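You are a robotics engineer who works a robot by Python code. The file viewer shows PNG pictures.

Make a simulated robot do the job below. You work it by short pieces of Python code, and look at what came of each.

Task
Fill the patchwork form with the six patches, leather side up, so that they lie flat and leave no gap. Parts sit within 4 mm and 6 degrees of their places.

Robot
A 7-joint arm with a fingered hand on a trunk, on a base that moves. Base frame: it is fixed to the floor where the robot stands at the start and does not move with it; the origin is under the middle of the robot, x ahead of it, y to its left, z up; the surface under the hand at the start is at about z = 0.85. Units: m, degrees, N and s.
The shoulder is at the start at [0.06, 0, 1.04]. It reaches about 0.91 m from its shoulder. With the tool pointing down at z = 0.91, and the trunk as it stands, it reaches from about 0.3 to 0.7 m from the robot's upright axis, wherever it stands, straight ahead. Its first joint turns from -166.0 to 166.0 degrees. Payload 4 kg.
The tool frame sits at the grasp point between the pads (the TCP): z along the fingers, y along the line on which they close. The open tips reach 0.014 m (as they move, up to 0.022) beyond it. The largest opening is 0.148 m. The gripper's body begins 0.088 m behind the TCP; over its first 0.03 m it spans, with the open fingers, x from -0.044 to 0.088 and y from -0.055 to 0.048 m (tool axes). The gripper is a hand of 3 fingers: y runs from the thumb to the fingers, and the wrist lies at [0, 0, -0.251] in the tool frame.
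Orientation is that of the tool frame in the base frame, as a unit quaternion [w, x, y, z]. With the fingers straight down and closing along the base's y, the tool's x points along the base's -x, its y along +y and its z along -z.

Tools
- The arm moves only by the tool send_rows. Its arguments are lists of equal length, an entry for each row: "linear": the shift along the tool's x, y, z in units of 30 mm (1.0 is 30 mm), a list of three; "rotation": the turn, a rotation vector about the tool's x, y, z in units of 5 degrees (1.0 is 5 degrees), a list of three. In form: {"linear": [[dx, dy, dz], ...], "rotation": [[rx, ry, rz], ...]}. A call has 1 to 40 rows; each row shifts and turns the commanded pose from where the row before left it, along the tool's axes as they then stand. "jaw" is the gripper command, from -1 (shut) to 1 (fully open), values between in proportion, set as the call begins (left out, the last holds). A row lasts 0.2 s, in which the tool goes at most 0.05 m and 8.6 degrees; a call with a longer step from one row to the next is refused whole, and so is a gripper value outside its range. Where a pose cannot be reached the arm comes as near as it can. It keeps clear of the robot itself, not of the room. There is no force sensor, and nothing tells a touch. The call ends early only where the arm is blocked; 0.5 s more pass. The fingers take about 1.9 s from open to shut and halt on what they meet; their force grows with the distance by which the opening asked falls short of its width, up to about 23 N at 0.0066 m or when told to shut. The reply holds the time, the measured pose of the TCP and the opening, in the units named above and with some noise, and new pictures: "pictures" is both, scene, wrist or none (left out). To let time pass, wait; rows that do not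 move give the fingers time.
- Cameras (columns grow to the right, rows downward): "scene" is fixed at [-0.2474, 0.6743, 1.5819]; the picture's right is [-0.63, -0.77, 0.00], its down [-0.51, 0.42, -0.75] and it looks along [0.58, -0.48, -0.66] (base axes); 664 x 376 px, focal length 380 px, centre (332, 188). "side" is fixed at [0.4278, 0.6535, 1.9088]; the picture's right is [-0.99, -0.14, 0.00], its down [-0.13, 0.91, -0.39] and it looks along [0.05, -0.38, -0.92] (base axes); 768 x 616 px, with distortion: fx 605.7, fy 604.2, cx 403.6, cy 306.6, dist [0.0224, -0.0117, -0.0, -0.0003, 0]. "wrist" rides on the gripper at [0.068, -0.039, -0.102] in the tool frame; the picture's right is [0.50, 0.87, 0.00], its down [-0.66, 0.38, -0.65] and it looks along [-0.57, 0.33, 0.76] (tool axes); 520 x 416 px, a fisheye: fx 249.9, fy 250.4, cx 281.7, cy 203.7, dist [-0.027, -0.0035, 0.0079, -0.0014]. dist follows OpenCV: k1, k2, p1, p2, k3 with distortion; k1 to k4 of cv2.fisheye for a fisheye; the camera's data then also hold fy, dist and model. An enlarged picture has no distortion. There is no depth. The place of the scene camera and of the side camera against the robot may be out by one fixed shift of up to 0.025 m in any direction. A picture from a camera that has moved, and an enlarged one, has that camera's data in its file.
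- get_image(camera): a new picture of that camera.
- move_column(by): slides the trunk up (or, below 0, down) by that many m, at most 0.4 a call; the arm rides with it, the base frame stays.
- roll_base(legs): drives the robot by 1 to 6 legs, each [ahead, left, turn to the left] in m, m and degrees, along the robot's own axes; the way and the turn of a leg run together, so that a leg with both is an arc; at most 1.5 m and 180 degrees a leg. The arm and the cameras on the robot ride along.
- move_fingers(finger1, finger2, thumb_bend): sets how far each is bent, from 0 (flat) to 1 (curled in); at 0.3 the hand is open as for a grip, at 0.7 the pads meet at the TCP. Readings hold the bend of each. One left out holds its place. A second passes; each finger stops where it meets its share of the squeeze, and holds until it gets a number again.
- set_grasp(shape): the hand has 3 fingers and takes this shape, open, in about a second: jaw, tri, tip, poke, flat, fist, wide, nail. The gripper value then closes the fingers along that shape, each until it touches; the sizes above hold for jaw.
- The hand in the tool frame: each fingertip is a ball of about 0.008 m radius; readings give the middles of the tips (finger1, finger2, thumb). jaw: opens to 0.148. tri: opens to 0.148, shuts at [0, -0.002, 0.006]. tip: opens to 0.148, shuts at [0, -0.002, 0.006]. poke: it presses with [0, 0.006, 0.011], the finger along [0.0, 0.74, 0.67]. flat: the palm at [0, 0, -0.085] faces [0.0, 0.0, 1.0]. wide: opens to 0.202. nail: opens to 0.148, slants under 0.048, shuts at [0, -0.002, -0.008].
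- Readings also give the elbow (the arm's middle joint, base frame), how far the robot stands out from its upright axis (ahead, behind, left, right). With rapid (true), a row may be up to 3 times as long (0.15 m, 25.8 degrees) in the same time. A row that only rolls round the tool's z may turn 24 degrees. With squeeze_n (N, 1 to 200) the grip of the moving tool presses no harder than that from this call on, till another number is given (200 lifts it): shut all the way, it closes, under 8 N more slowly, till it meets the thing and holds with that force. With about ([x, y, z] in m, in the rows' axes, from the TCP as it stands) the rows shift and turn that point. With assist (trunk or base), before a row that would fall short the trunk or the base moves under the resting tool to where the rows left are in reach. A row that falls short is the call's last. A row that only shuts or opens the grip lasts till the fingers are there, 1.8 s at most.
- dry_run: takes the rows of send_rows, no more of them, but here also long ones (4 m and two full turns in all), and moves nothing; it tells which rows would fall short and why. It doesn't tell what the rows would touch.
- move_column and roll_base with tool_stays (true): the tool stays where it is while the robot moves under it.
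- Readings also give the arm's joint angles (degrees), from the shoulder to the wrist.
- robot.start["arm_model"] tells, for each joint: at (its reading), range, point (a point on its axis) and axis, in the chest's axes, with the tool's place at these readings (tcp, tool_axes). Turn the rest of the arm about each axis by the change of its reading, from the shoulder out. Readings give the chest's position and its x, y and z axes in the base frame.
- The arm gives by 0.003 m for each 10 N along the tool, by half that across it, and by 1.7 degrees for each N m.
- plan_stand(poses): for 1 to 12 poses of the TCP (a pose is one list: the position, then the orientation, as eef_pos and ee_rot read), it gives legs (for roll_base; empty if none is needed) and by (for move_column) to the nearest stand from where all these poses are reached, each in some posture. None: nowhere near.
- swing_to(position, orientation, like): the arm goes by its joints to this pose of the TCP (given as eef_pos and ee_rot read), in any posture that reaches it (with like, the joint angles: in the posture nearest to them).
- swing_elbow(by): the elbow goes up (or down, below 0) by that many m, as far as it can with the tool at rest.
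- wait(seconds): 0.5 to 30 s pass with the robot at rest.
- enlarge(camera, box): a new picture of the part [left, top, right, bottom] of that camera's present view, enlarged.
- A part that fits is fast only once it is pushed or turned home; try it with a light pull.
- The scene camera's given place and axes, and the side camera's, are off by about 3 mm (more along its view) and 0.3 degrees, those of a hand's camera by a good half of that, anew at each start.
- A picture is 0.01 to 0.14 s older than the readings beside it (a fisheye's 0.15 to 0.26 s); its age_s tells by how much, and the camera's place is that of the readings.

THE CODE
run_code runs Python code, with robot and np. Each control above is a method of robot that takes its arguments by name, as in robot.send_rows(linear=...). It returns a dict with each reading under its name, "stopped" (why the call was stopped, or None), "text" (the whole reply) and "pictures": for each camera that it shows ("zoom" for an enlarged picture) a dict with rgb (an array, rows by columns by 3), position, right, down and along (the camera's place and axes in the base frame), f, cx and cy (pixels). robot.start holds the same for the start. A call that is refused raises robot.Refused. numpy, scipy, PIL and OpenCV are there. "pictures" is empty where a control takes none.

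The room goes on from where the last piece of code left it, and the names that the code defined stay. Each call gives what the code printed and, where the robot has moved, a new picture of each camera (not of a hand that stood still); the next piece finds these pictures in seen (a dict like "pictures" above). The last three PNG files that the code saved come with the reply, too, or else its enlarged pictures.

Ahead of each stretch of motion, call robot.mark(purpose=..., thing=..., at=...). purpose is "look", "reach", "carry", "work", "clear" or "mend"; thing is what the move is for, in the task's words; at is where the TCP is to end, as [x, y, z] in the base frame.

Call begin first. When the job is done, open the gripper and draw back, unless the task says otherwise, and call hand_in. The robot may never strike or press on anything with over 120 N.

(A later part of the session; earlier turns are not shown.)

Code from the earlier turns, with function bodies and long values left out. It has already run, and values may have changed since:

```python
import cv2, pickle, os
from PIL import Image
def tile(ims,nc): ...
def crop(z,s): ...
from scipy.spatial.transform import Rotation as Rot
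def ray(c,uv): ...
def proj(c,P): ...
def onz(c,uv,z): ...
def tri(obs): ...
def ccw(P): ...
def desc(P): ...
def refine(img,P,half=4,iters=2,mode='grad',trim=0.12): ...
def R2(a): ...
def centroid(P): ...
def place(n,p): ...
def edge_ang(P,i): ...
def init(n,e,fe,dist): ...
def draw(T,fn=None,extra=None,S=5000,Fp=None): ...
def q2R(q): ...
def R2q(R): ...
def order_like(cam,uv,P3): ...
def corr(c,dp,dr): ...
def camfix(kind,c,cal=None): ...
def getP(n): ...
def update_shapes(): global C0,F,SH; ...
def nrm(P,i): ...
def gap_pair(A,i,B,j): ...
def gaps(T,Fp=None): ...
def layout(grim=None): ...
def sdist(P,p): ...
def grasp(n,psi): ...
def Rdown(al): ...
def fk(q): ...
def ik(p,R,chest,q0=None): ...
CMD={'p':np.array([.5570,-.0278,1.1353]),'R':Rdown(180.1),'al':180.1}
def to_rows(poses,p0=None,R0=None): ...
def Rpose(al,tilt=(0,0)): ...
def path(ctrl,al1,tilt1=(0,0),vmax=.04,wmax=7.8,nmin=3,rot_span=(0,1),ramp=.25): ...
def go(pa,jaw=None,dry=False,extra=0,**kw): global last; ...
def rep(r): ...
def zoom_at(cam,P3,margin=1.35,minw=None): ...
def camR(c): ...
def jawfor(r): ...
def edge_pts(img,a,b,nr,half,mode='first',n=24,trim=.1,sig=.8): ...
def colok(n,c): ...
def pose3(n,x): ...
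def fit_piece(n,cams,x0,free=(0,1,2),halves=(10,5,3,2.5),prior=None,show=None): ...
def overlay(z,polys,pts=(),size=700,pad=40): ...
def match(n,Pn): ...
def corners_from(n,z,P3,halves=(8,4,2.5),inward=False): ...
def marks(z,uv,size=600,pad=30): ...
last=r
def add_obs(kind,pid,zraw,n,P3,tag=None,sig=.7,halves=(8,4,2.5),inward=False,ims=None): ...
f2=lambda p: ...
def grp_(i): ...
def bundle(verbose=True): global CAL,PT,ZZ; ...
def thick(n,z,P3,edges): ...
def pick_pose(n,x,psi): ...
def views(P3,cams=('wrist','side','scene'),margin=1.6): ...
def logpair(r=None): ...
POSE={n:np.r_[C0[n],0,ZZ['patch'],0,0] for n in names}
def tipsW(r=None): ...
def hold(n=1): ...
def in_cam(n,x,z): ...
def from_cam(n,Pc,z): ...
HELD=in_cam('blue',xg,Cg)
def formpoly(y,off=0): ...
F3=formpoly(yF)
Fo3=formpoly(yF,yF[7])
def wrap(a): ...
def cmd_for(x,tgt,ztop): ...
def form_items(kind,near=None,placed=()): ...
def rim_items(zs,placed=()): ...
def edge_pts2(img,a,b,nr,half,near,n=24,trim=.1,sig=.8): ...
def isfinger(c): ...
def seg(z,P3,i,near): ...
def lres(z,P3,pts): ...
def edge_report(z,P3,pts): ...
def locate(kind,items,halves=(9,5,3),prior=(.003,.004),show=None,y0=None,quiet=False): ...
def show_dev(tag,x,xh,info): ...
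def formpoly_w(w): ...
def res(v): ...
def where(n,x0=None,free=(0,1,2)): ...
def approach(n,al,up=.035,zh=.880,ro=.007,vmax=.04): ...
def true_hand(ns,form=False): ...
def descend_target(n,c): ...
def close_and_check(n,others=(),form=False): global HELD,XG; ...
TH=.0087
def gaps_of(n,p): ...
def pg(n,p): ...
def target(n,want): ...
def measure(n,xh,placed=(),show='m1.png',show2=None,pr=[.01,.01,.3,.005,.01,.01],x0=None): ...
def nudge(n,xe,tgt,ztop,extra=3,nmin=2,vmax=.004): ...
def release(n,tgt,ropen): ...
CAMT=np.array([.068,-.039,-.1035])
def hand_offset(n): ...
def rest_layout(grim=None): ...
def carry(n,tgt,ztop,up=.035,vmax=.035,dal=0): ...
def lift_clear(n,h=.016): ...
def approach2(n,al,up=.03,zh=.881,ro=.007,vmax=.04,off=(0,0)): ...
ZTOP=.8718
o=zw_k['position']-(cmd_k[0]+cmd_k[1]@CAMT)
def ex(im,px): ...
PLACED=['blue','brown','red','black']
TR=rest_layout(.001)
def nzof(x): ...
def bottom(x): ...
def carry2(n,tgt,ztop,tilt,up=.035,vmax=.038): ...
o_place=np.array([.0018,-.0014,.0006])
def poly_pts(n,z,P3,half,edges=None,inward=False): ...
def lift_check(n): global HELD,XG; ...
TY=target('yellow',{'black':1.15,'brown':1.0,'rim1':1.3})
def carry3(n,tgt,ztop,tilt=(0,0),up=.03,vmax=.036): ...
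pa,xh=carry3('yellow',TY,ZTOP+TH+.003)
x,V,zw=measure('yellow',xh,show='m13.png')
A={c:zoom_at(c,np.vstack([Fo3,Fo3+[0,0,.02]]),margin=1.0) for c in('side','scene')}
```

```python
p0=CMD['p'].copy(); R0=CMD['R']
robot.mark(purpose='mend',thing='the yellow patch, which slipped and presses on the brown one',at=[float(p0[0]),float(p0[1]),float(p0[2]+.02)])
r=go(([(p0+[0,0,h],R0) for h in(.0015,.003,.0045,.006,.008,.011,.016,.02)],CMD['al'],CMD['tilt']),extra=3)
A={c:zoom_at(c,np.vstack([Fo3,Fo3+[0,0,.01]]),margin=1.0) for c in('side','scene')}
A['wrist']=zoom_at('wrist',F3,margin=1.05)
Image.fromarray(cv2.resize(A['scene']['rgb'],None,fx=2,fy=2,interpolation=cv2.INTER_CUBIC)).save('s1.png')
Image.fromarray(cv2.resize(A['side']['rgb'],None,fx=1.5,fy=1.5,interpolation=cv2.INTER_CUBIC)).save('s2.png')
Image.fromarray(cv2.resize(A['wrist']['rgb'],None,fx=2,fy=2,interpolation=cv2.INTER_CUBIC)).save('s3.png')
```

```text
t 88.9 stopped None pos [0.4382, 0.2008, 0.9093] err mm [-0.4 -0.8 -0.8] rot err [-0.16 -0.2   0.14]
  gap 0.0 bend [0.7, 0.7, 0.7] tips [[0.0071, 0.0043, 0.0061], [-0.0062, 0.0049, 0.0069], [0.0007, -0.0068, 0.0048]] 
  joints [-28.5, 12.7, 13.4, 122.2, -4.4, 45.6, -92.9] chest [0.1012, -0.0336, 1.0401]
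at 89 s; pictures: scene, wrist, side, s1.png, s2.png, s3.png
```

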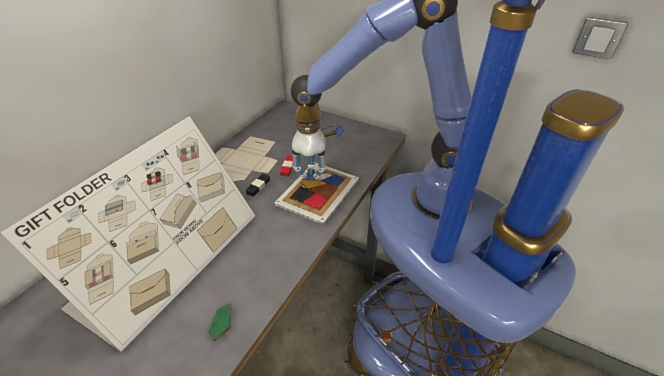

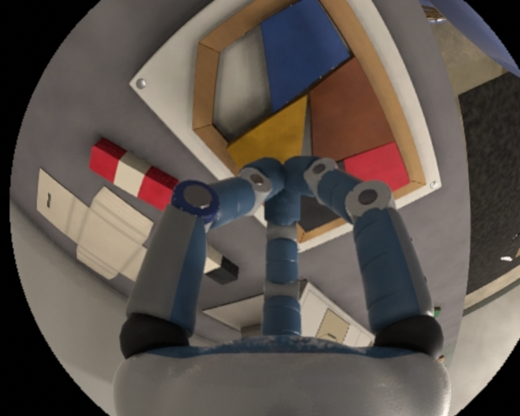

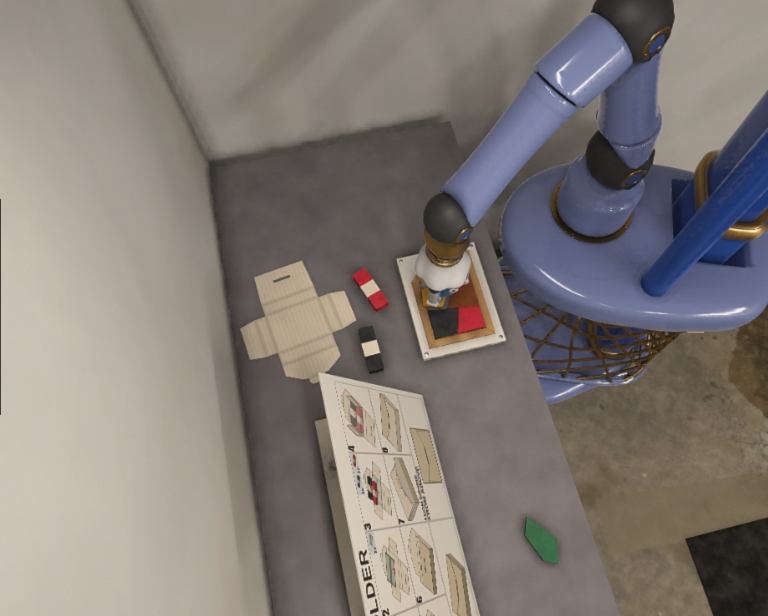

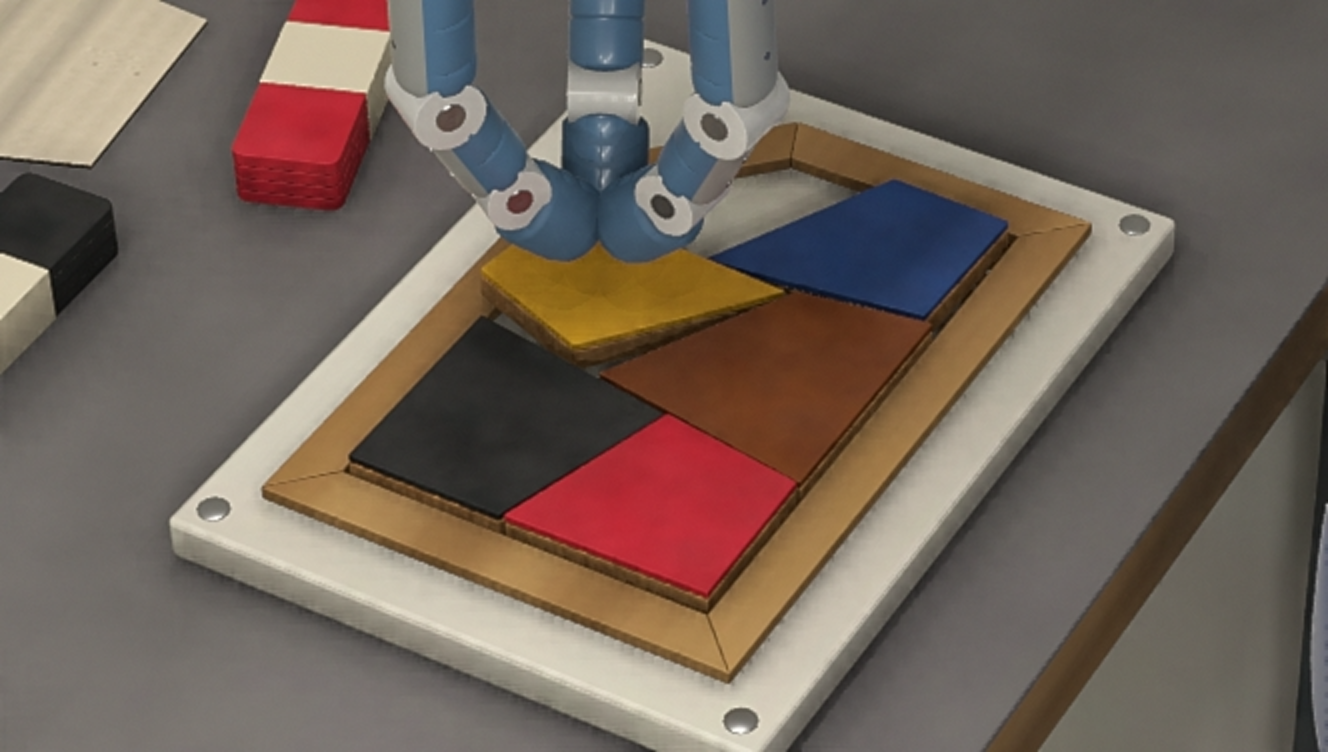

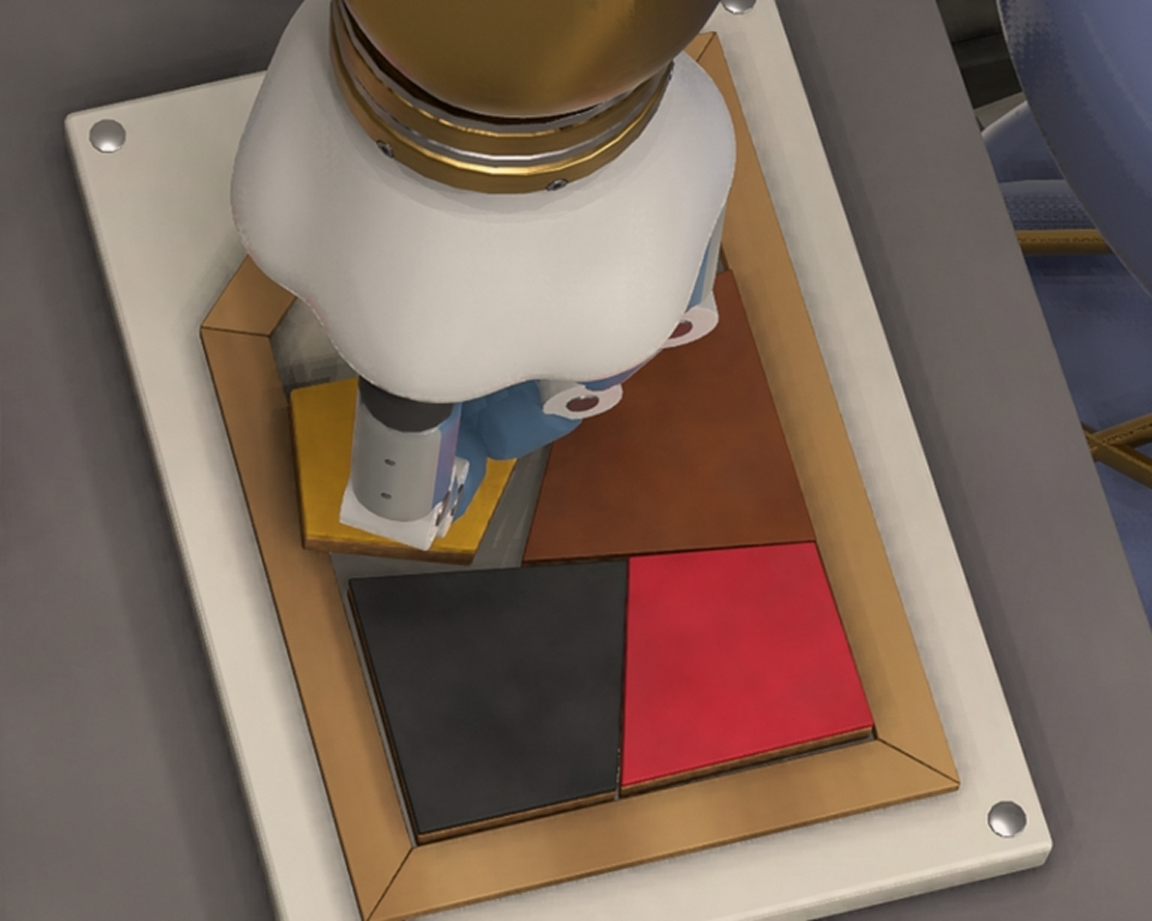

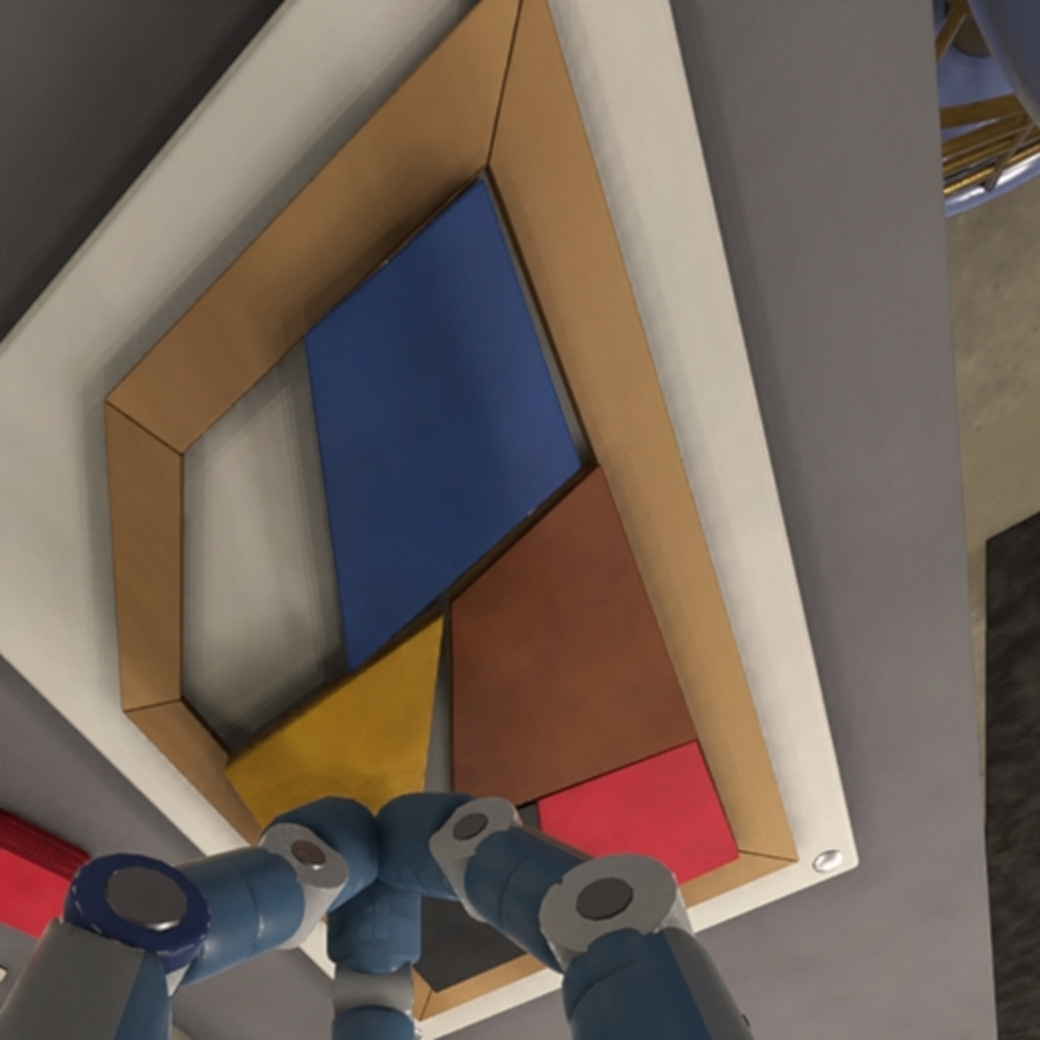

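```python
def wrist_fixed(zs):
    y=locate('wrist',rim_items(zs),halves=(14,7,3)); return [corr(camfix('wrist',z),y[:3],y[3:]) for z in zs]
zy=zoom_at('wrist',pose3('yellow',np.r_[TY,ZTOP,0,0]),margin=1.6); zb=zoom_at('wrist',pose3('blue',POSE['blue']),margin=1.3)
zY,zB_,zAll=wrist_fixed([zy,zb,A['wrist']])
xs={}
for n in PLACED:
    V=views(pose3(n,POSE[n]),cams=('side','scene'),margin=1.7); cams=[camfix(c,V[c]) for c in V]+([zB_] if n=='blue' else [zAll] if n=='brown' else [])
    x,info,_=fit_piece(n,cams,POSE[n],free=range(6),halves=(12,6,3,2.5),prior=[.01,.01,.3,.002,.02,.02],show='f_%s.png'%n if n=='blue' else None); show_dev(n,x,POSE[n],info); xs[n]=x
V=views(pose3('yellow',np.r_[TY,ZTOP,0,0]),cams=('side','scene'),margin=1.7); fx=[camfix(c,V[c]) for c in V]
zs_=camfix('scene',A['scene']); zd_=camfix('side',A['side']); 
P0,e0_=tri([(zs_,np.array((483,268))/2),(zd_,np.array((302,540))/1.5)]); P1,e1_=tri([(zs_,np.array((572,346))/2),(zd_,np.array((477,551))/1.5)])
P2,e2_=tri([(zs_,np.array((785,292))/2),(zAll,np.array((442,614))/2)]); P3_,e3_=tri([(zd_,np.array((291,388))/1.5),(zAll,np.array((226,767))/2)])
print(P0,P1,P2,P3_,e0_,e1_,e2_,e3_)
x0=from_cam('yellow',np.array([P0,P1,P2,P3_]),{'position':np.zeros(3),'right':[1,0,0],'down':[0,1,0],'along':[0,0,1]})
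x,info,_=fit_piece('yellow',fx+[zY],x0,free=range(6),halves=(6,4,3),show='f_y.png'); show_dev('yellow',x,np.r_[TY,ZTOP,0,0],info); xy_=x
print(pose3('yellow',x))
for n in PLACED: POSE[n]=np.r_[xs[n][:3],ZTOP,0,0]
print({k:np.round(v*1000,1).tolist() for k,v in gaps({n:POSE[n][:3] for n in PLACED}).items()}); pg('yellow',bottom(x))
```

```text
wrist cam shift (base) mm [ 4.09 -0.12  0.78] rot deg [-0.62  1.13  0.09] [('F', 38, 1.0), ('F', 53, 0.24), ('F', 77, 0.34), ('F', 80, 0.41), ('F', 73, 0.65), ('F', 124, 0.24)]
blue dxy mm [2.34 1.23] dyaw -1.91 ztop 0.8716 tilt deg [-0.39 -0.03] [(0, None), (96, 0.21), (68, 0.17)]
brown dxy mm [-0.89  0.6 ] dyaw -0.77 ztop 0.8718 tilt deg [ 0.17 -0.24] [(58, 0.66), (89, 0.23), (89, 0.4)]
red dxy mm [0.66 0.38] dyaw 0.20 ztop 0.8716 tilt deg [0.43 0.13] [(96, 0.24), (96, 0.1)]
black dxy mm [-0.53  0.3 ] dyaw -0.01 ztop 0.8728 tilt deg [-0.06  1.55] [(92, 0.36), (96, 0.38)]
[0.4657 0.2182 0.8748] [0.4304 0.2168 0.874 ] [0.4167 0.1644 0.8711] [0.4721 0.1861 0.8748] 0.0011199164891367186 0.0001416963253751419 0.0004586211765406685 0.0002550659274944712
yellow dxy mm [ 4.97 -2.67] dyaw -9.75 ztop 0.8742 tilt deg [ 0.81 -4.09] [(51, 0.23), (67, 0.23), (57, 0.49)]
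[[0.4655 0.2183 0.876 ]
 [0.4309 0.2165 0.8735]
 [0.4163 0.1645 0.8717]
 [0.4724 0.1869 0.8761]]
{('blue', 'rim3'): [3.8, 2.4], ('blue', 'rim4'): [1.6, 0.5], ('brown', 'rim3'): [0.6, 0.6], ('red', 'rim2'): [1.2, 1.7], ('red', 'rim3'): [1.1, 1.5], ('black', 'rim1'): [1.9, 1.6], ('black', 'rim2'): [0.8, 0.6], ('black', 'red'): [0.3, -0.4], ('black', 'brown'): [1.5, 1.4], ('red', 'brown'): [0.6, 0.9], ('brown', 'blue'): [1.7, 2.6]}
   gaps {'rim1': [-0.55, -5.68], 'black': [3.58, 7.6], 'brown': [10.3, 1.85], 'blue': [3.71, 0.76]}
at 89 s; pictures: none, as the robot has not moved
```

```python
Py=pose3('yellow',xy_)
def on_edge(P,i,s,off):
    a,b=P[i,:2],P[(i+1)%len(P),:2]; d=(b-a)/np.linalg.norm(b-a); return a+d*s+nrm(P[:,:2],i)*off
Atip=on_edge(Py,2,.0605-.027,.008); Btip=on_edge(Py,3,.0322-.009,.008)
AB=Btip-Atip; rr=np.linalg.norm(AB)/np.sqrt(3); thA=np.degrees(np.arctan2(AB[1],AB[0]))-150; alP=(thA-90)%360; low=np.radians(thA+60)
tiltP=10.5*np.array([-np.sin(low),np.cos(low)]); RP=Rpose(alP,tiltP)
tipsT=lambda r_:np.array([[.866*r_,.5*r_,.006],[-.866*r_,.5*r_,.006],[0,-r_,.006]])
mid=np.r_[(Atip+Btip)/2,.877]; pC=mid-RP@tipsT(rr)[1:].mean(0)   # true TCP at contact
bis=nrm(Py[:,:2],2)+nrm(Py[:,:2],3); bis/=np.linalg.norm(bis)
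pPre=pC+np.r_[bis*.0045,0]
print(rr,alP,tiltP,pC,'tips',pPre+tipsT(rr)@RP.T)
robot.mark(purpose='mend',thing='the yellow patch, turned and resting on the rim',at=[float(v) for v in pPre-o_place])
pt=pPre-o_place
pa=path([np.r_[pt[:2],CMD['p'][2]+.002],pt+[0,0,.016],pt],alP,tilt1=tiltP,vmax=.0045,rot_span=(0,.68),wmax=7.6)
print(len(pa[0]),[np.round(q[0],4).tolist() for q in pa[0]]); print([round(float((q[0]+tipsT(rr)@q[1].T)[:,2].min()-.0085),4) for q in pa[0]])
go(pa,dry=True)
def ex(im,px):
    for d,cc in((pPre,(255,0,255)),(pC,(0,200,0))):
        for t in (d+tipsT(rr)@RP.T)[:,:2]: cv2.circle(im,tuple(px(t)[0].tolist()),40,cc,2)
    cv2.polylines(im,[px(Fo3[:,:2])],True,(0,0,0),1,cv2.LINE_AA); cv2.polylines(im,[px(place('yellow',TY))],True,(255,0,0),1,cv2.LINE_AA)
T={m:POSE[m][:3] for m in PLACED}; T['yellow']=xy_[:3]; draw(T,'plan3.png',extra=ex);
```

```text
0.028049615720943832 179.24698941361808 [5.3691 9.0235] [0.4519 0.1969 0.8855] tips [[0.4312 0.2094 0.8847]
 [0.4792 0.2091 0.877 ]
 [0.4544 0.1674 0.877 ]]
13 [[0.4392, 0.2014, 0.9102], [0.4408, 0.2008, 0.9103], [0.4435, 0.1999, 0.9103], [0.4469, 0.1987, 0.9095], [0.4499, 0.1976, 0.9076], [0.452, 0.1969, 0.9046], [0.4531, 0.1965, 0.9011], [0.4537, 0.1963, 0.8974], [0.454, 0.1962, 0.8937], [0.4541, 0.1962, 0.89], [0.4541, 0.1962, 0.8872], [0.4541, 0.1962, 0.8854], [0.4541, 0.1962, 0.8849]]
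[0.8955, 0.8951, 0.8945, 0.8932, 0.8909, 0.8876, 0.8841, 0.8805, 0.8768, 0.8731, 0.8702, 0.8685, 0.8679]
13 every row is in reach
fingertips at the last pose, as now bent (base frame): [[0.447, 0.201, 0.881], [0.459, 0.201, 0.877], [0.453, 0.191, 0.879]]
at 89 s; pictures: scene, wrist, side, plan3.png
```

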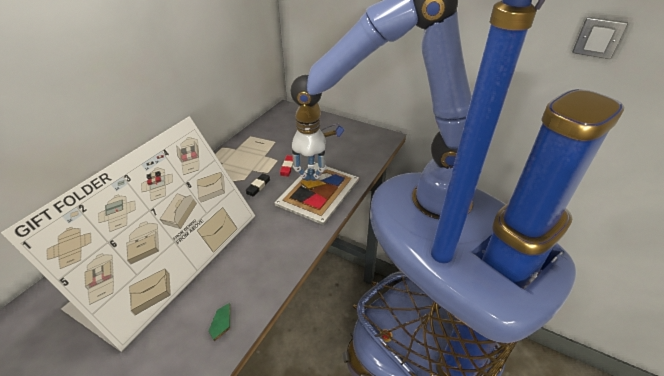

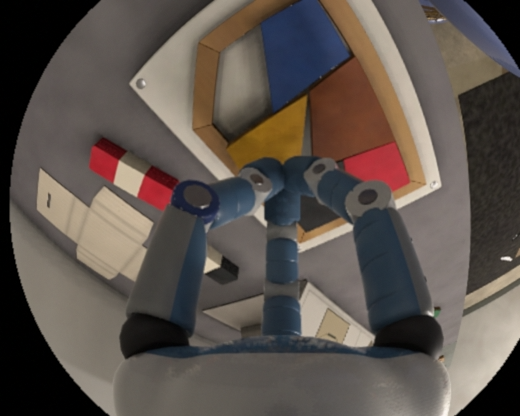

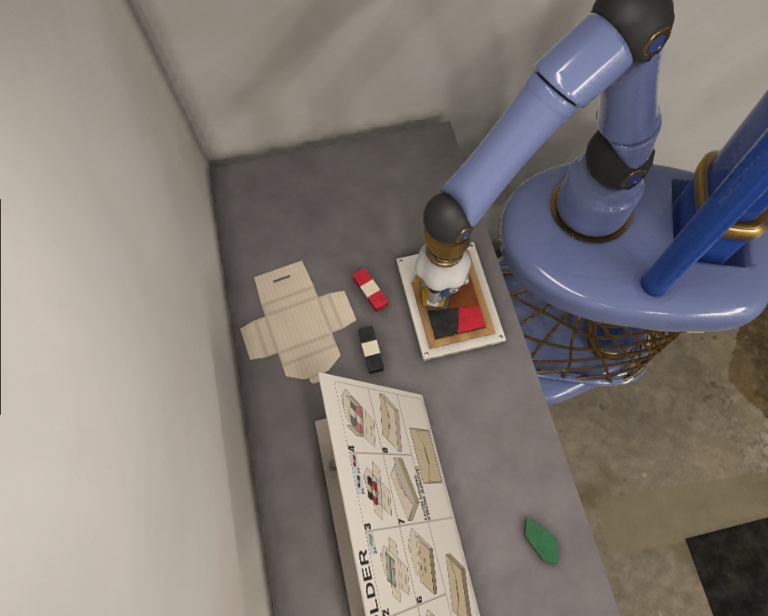

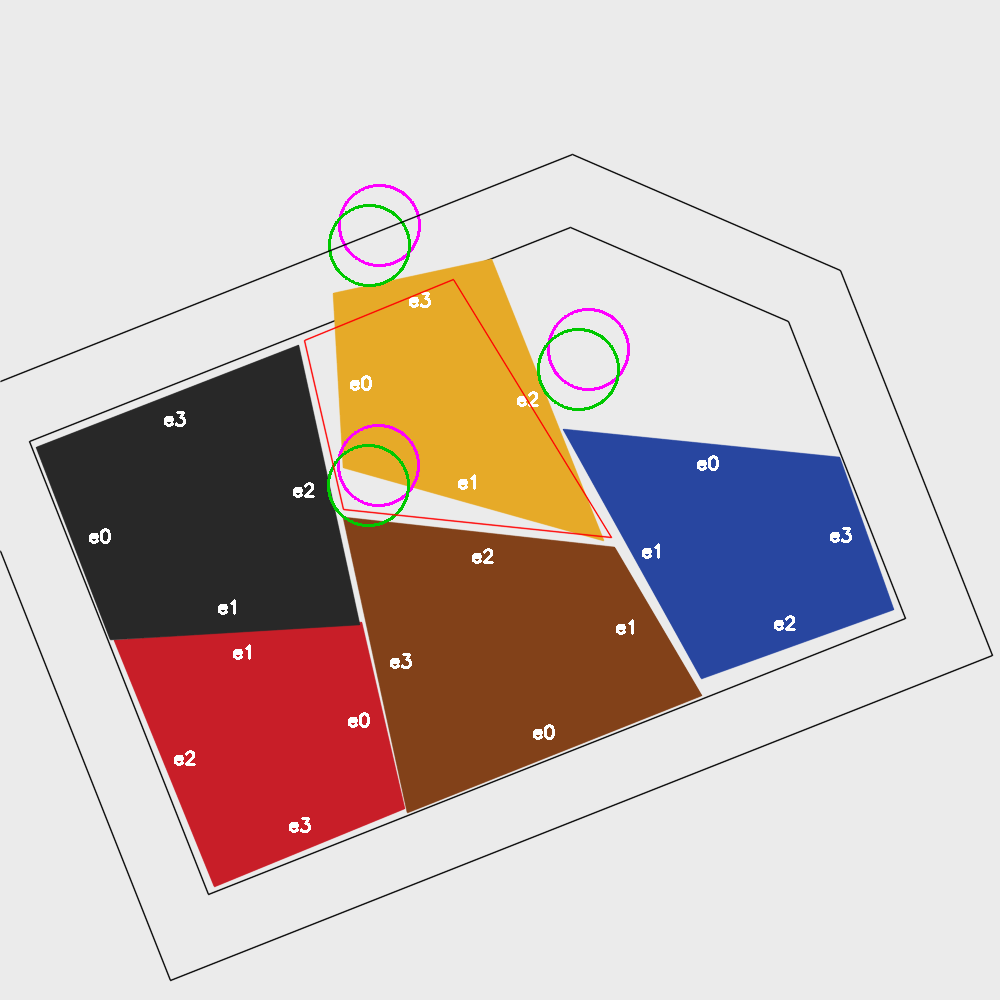

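```python
r=go(pa,jaw=jawfor(rr),extra=3); logpair()
def outer_items(zs): return [(z,'F',Fo3,False) for z in zs]
def hand_true(n=None,x=None,show=None):
    zs=[zoom_at('wrist',Fo3[[2,3,4]],margin=1.05),zoom_at('wrist',Fo3[[0,1,4]],margin=1.1),zoom_at('wrist',Fo3[[0,1,2]],margin=1.1)]
    y=locate('wrist',outer_items(zs),halves=(14,7,3),prior=(.003,.002),show=show); c=corr(camfix('wrist',zs[0]),y[:3],y[3:])
    o=c['position']-(CMD['p']+CMD['R']@CAMT); print('o',np.round(o*1000,1)); return o,y
def state(n,x0,y,halves=(10,5,3),show='st.png'):
    V=views(pose3(n,x0),margin=1.9); cams=[corr(camfix('wrist',V['wrist']),y[:3],y[3:]),camfix('side',V['side']),camfix('scene',V['scene'])]
    x,info,P_=fit_piece(n,cams,x0,free=range(6),halves=halves)
    tw=CMD['p']+o+np.array(last['fingertips'])@CMD['R'].T; ims=[]
    for z,p in zip(cams,P_):
        z=dict(z); im=z['rgb'].copy(); z['rgb']=im
        for t in tw:
            d=t-z['position']; d/=np.linalg.norm(d); u=np.cross(d,[0,0,1.]); u/=np.linalg.norm(u); v=np.cross(d,u); th=np.linspace(0,6.2832,60)
            cv2.polylines(im,[np.round(proj(z,t+.008*(np.cos(th)[:,None]*u+np.sin(th)[:,None]*v))*16).astype(np.int32)],True,(255,0,255),1,cv2.LINE_AA,4)
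        ims.append(overlay(z,[pose3(n,x)],p,size=620,pad=75))
    Image.fromarray(tile(ims,3)).save(show); return x,info,tw
o,y=hand_true()
x,info,tw=state('yellow',xy_,y); show_dev('yellow',x,np.r_[TY,ZTOP,0,0],info); print(tw,[round(sdist(pose3('yellow',x)[:,:2],t[:2])[0]*1000,1) for t in tw])
```

```text
t 92.2 stopped None pos [0.4543, 0.1961, 0.8847] err mm [ 0.2 -0.1 -0.2] rot err [-0.03 -0.11  0.06]
  gap 0.0399 bend [0.59, 0.59, 0.59] tips [[0.024, 0.0144, 0.0053], [-0.0234, 0.0154, 0.0064], [0.0001, -0.0282, 0.0058]] 
  joints [-25.7, 19.6, 7.3, 118.1, 9.3, 47.6, -63.2] chest [0.1013, -0.0336, 1.0401]
cam in tool [ 0.0675 -0.0379 -0.1026] cam in cmd [ 0.0674 -0.038  -0.1024]
wrist cam shift (base) mm [ 2.07 -2.64 -0.02] rot deg [0.14 0.16 0.06] [('F', 123, 0.09), ('F', 67, 0.08), ('F', 66, 0.22)]
o [ 1.  -1.6  0.3]
yellow dxy mm [ 4.96 -2.88] dyaw -9.25 ztop 0.8741 tilt deg [ 1.22 -4.13] [(84, 0.29), (61, 0.3), (72, 0.1)]
[[0.4309 0.2095 0.8851]
 [0.4775 0.2104 0.8766]
 [0.4535 0.167  0.8769]] [np.float64(-1.9), np.float64(10.2), np.float64(11.2)]
at 92 s; pictures: scene, wrist, side, st.png
```

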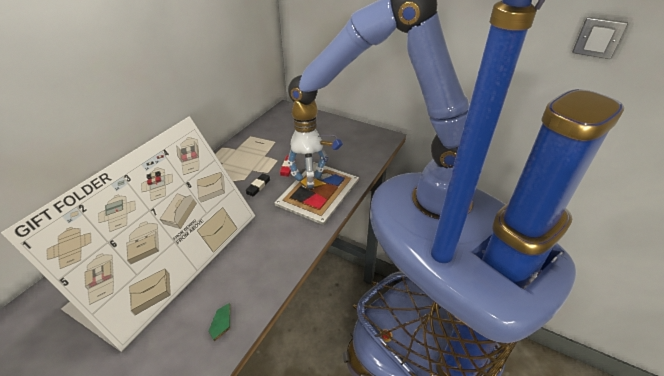

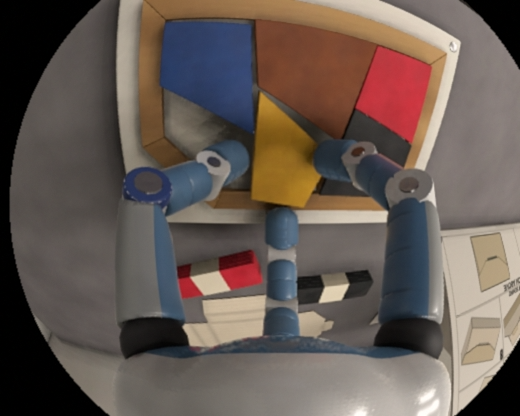

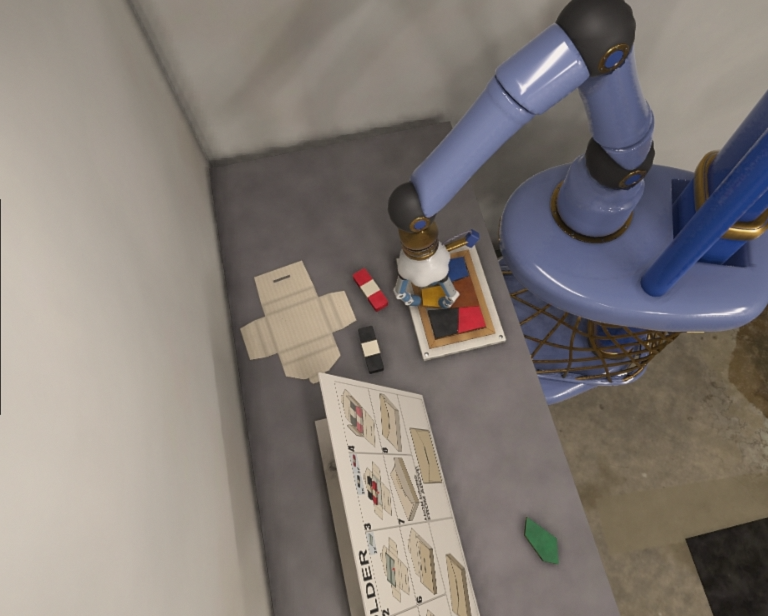

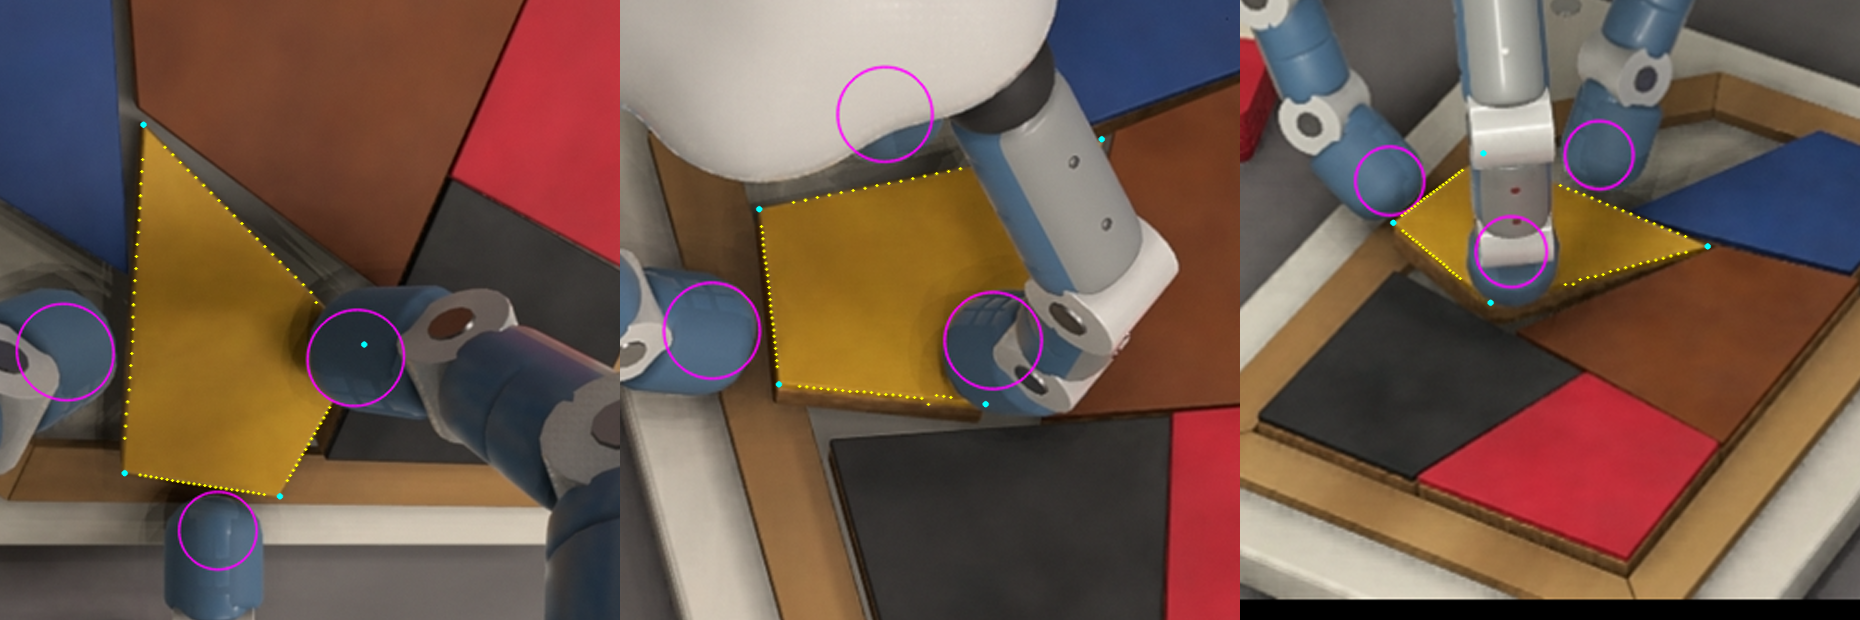

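```python
xy_=x.copy(); Py=pose3('yellow',xy_)[:,:2]
TY2=target('yellow',{'black':1.1,'rim1':1.5}); Pt=place('yellow',TY2)
def fix_pose(P,dal,off=(.008,.008)):
    """shift of the hand (turned by dal) that puts thumb and finger2 at the given distances from e2 and e3"""
    rel=(tw[[2,1],:2]-(CMD['p']+o)[:2])@R2(np.radians(dal)).T; N=np.array([nrm(P,2),nrm(P,3)])
    b=[off[0]+N[0]@(P[2]-rel[0]),off[1]+N[1]@(P[3]-rel[1])]; return np.linalg.solve(N,b)-o[:2]
c1=fix_pose(Py,0); dal=wrap(np.degrees(TY2[2]-xy_[2])); c2=fix_pose(Pt,dal); print(CMD['p'],c1,c2,dal)
z=CMD['p'][2]; al0=CMD['al']; t0=CMD['tilt'].copy(); p0=CMD['p'].copy()
poses=[(np.r_[p0[:2]*.45+c1*.55,z],CMD['R']),(np.r_[c1,z],CMD['R'])]
for s in(.17,.35,.53,.7,.84,.94,1.): poses.append((np.r_[c1*(1-s)+c2*s,z],Rpose(al0+dal*s,R2(np.radians(dal*s))@t0)))
robot.mark(purpose='mend',thing='the yellow patch, pushed off the rim into its slot',at=[float(c2[0]),float(c2[1]),float(z)])
r=go((poses,al0+dal,R2(np.radians(dal))@t0),extra=3)
o,y=hand_true()
x,info,tw=state('yellow',np.r_[TY2,ZTOP+.001,0,0],y); show_dev('yellow',x,np.r_[TY2,ZTOP,0,0],info); pg('yellow',bottom(x)); print(pose3('yellow',x)[:,2]); print(tw,[round(sdist(pose3('yellow',x)[:,:2],t[:2])[0]*1000,1) for t in tw])
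```

```text
gaps {'rim1': [1.51, 1.49], 'black': [1.11, 1.09], 'brown': [1.3, 1.05], 'blue': [3.11, 3.85]}
[0.4541 0.1962 0.8849] [0.4513 0.1985] [0.4455 0.203 ] 8.63974567144004
t 94.7 stopped None pos [0.4458, 0.2023, 0.8855] err mm [ 0.3 -0.7  0.6] rot err [-0.02 -0.25 -0.18]
  gap 0.0402 bend [0.59, 0.59, 0.59] tips [[0.024, 0.0144, 0.0053], [-0.0234, 0.0154, 0.0064], [0.0001, -0.0282, 0.0058]] 
  joints [-26.2, 20.0, 9.2, 117.6, 7.4, 48.5, -68.0] chest [0.1013, -0.0336, 1.0401]
wrist cam shift (base) mm [ 2.2 -2.8 -0.2] rot deg [0.23 0.28 0.01] [('F', 126, 0.09), ('F', 70, 0.13), ('F', 65, 0.18)]
o [ 1.5 -2.4  0.1]
yellow dxy mm [-0.16 -1.09] dyaw -0.89 ztop 0.8715 tilt deg [-0.22 -0.21] [(87, 0.31), (65, 0.53), (73, 0.13)]
   gaps {'rim1': [2.25, 1.74], 'black': [1.98, 2.49], 'brown': [1.57, 0.48], 'blue': [2.76, 3.15]}
[0.8714 0.8713 0.8715 0.8716]
[[0.4207 0.2118 0.8849]
 [0.4667 0.2196 0.8764]
 [0.4495 0.1732 0.8767]] [np.float64(1.0), np.float64(8.5), np.float64(8.1)]
at 95 s; pictures: scene, wrist, side, st.png
```

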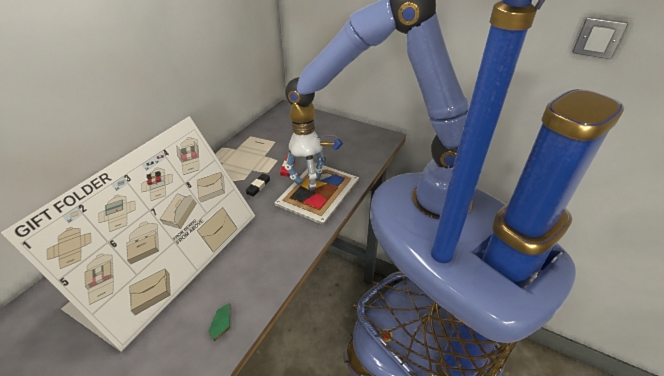

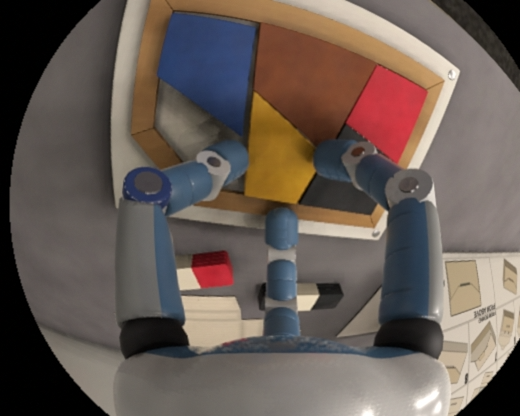

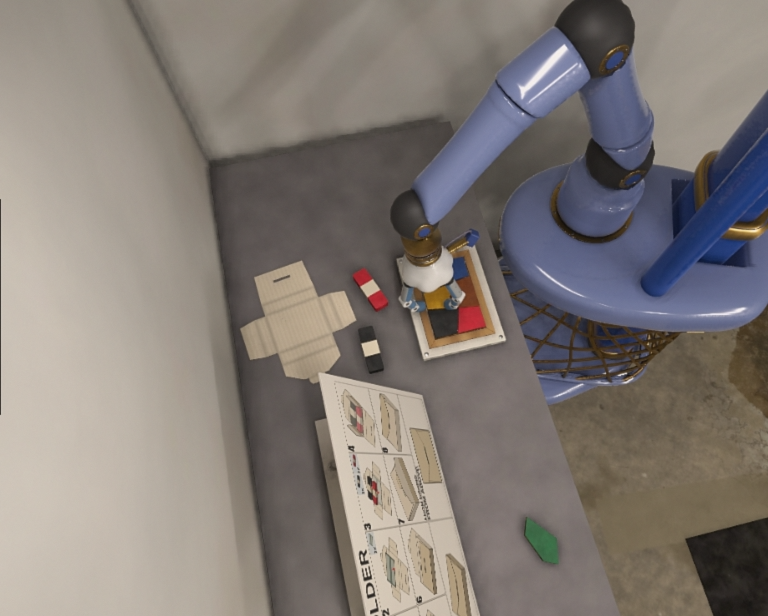

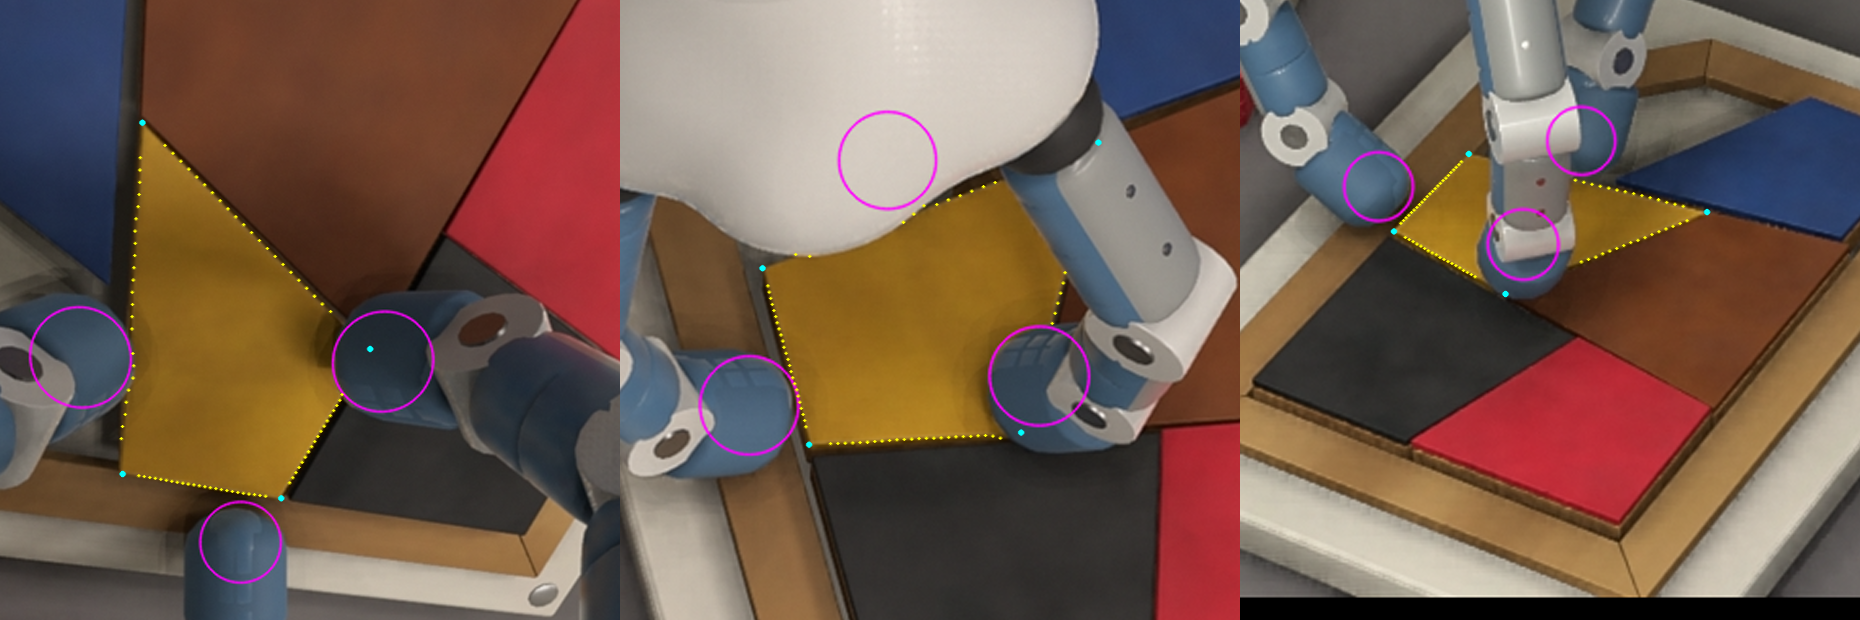

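```python
POSE['yellow']=np.r_[x[:3],ZTOP,0,0]; PLACED=['blue','brown','red','black','yellow']
Py=place('yellow',x[:3]); nin=-nrm(Py,2); tT_=np.array([0,-.0282,.006])
Aw=CMD['p']+CMD['R']@tT_   # thumb tip, commanded frame
print('A true',Aw+o, 'n',nin)
Pb=place('blue',POSE['blue'][:3]); u=np.array([np.cos(np.radians(200)),np.sin(np.radians(200))])
cont=on_edge(np.c_[Pb,np.zeros(4)],0,0,0); s_=(0.148-Pb[0,1])/((Pb[1]-Pb[0])[1]/np.linalg.norm(Pb[1]-Pb[0]))
Ac=on_edge(Pb,0,s_,.0075); Apre=Ac-u*.0035; print('contact',Ac,'pre',Apre)
al0=CMD['al']; t0=CMD['tilt'].copy(); lowA=np.radians(al0+90); t1=11*np.array([-np.sin(lowA),np.cos(lowA)])
def at_thumb(A,tl): R=Rpose(al0,tl); return (A-R@tT_,R)
A1=Aw+np.r_[nin*.0035,0]; A2=Aw+np.r_[-nin*.002,0]; A3=np.r_[Apre-o[:2],.875-o[2]]
poses=[at_thumb(Aw+(A1-Aw)*s,t0) for s in(.45,.8,1.)]+[at_thumb(A1,t0)]
poses+=[at_thumb(A1*.6+A2*.4,t0*.75+t1*.25),at_thumb(A2,t0*.4+t1*.6),at_thumb(A2*.85+A3*.15,t0*.1+t1*.9),at_thumb(A2*.5+A3*.5,t1),at_thumb(A2*.15+A3*.85,t1),at_thumb(A3,t1)]
for p,R in poses:
    t_=p+o+tipsT(.0282)@R.T
    print(np.round(t_[:,2]-.0085,4),[[round(sdist(place(m,POSE[m][:3]),q[:2])[0]*1000) for m in('yellow','blue')] for q in t_])
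go((poses,al0,t1),dry=True)
```

```text
A true [0.4496 0.1732 0.8765] n [-0.4989  0.8667]
contact [0.4434 0.1472] pre [0.4467 0.1484]
[0.8757 0.868  0.868 ] [[2, 45], [9, 55], [7, 11]]
[0.8757 0.868  0.868 ] [[3, 46], [9, 56], [5, 10]]
[0.8757 0.868  0.868 ] [[4, 47], [9, 56], [5, 10]]
[0.8757 0.868  0.868 ] [[4, 47], [9, 56], [5, 10]]
[0.8758 0.8701 0.868 ] [[2, 44], [9, 55], [7, 11]]
[0.876  0.8729 0.868 ] [[0, 41], [10, 54], [10, 12]]
[0.8758 0.8751 0.8678] [[1, 38], [8, 50], [13, 12]]
[0.8753 0.8753 0.8673] [[1, 32], [4, 43], [19, 11]]
[0.8748 0.8748 0.8667] [[1, 25], [-1, 36], [25, 11]]
[0.8746 0.8746 0.8665] [[2, 23], [-1, 34], [28, 11]]
10 every row is in reach
fingertips at the last pose, as now bent (base frame): [[0.416, 0.188, 0.883], [0.464, 0.195, 0.883], [0.446, 0.151, 0.875]]
at 95 s; pictures: scene, wrist, side
```

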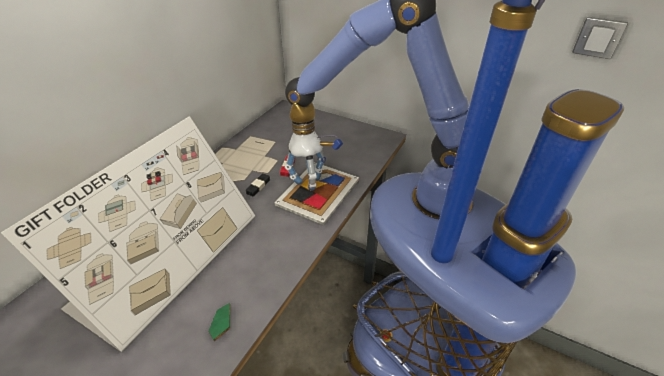

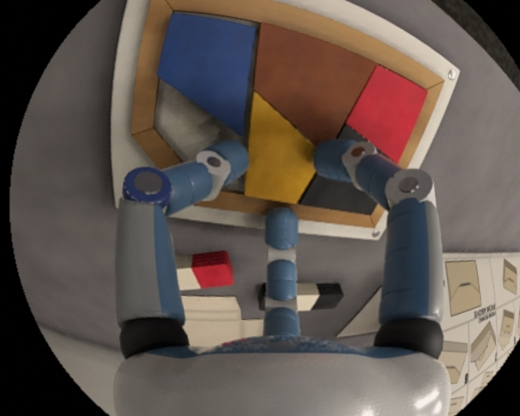

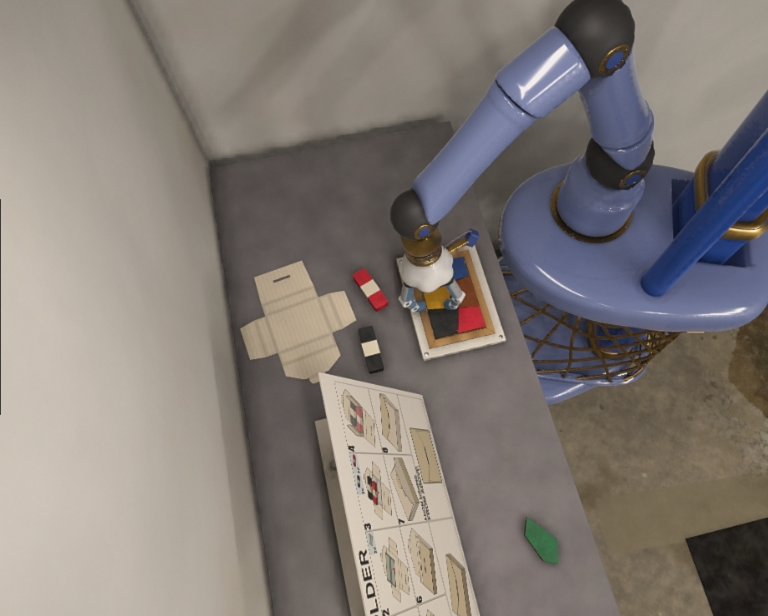

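```python
robot.mark(purpose='mend',thing='the yellow patch snug to black, then the shifted blue patch',at=[float(v) for v in poses[-1][0]])
r=go((poses,al0,t1),extra=3)
o,y=hand_true()
x,info,tw=state('yellow',POSE['yellow']+[0,.001,0,0,0,0],y,show='st.png'); show_dev('yellow',x,POSE['yellow'],info); POSE['yellow']=np.r_[x[:3],ZTOP,0,0]
x,info,tw=state('blue',POSE['blue'],y,show='st2.png'); show_dev('blue',x,POSE['blue'],info); POSE['blue']=np.r_[x[:3],ZTOP,0,0]
print(tw,[round(sdist(pose3('blue',x)[:,:2],t[:2])[0]*1000,1) for t in tw])
def allgaps(): print({k:np.round(v*1000,1).tolist() for k,v in gaps({n:POSE[n][:3] for n in PLACED}).items()})
allgaps()
```

```text
t 97.4 stopped None pos [0.4405, 0.1782, 0.8856] err mm [-1.1  1.1 -0.5] rot err [0.04 0.04 0.07]
  gap 0.0402 bend [0.59, 0.59, 0.59] tips [[0.024, 0.0144, 0.0053], [-0.0234, 0.0154, 0.0064], [0.0001, -0.0282, 0.0058]] 
  joints [-20.0, 11.5, 10.8, 130.4, 14.0, 34.8, -78.7] chest [0.1012, -0.0337, 1.0401]
wrist cam shift (base) mm [ 0.79 -1.84  0.46] rot deg [0.03 0.01 0.06] [('F', 78, 0.16), ('F', 51, 0.12), ('F', 48, 0.06)]
o [ 0.2 -0.9  0.1]
yellow dxy mm [-1.04  2.38] dyaw 0.89 ztop 0.8719 tilt deg [-0.17  0.33] [(72, 0.13), (75, 0.29), (70, 0.11)]
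blue dxy mm [-0.36 -0.33] dyaw 0.03 ztop 0.8718 tilt deg [-0.06 -0.05] [(78, 0.19), (19, 0.65), (76, 0.21)]
[[0.4159 0.1879 0.8837]
 [0.4627 0.1955 0.8829]
 [0.4453 0.1498 0.8751]] [np.float64(24.5), np.float64(34.0), np.float64(9.4)]
{('blue', 'rim3'): [3.3, 2.0], ('blue', 'rim4'): [1.4, 0.4], ('brown', 'rim3'): [0.6, 0.6], ('red', 'rim2'): [1.2, 1.7], ('red', 'rim3'): [1.1, 1.5], ('black', 'rim1'): [1.9, 1.6], ('black', 'rim2'): [0.8, 0.6], ('yellow', 'rim1'): [2.1, 2.1], ('black', 'red'): [0.3, -0.4], ('black', 'yellow'): [-0.4, -0.4], ('black', 'brown'): [1.5, 1.4], ('red', 'brown'): [0.6, 0.9], ('yellow', 'brown'): [-0.0, -0.3], ('yellow', 'blue'): [4.9, 5.6], ('brown', 'blue'): [1.8, 2.7]}
at 97 s; pictures: scene, wrist, side, st.png, st2.png
```

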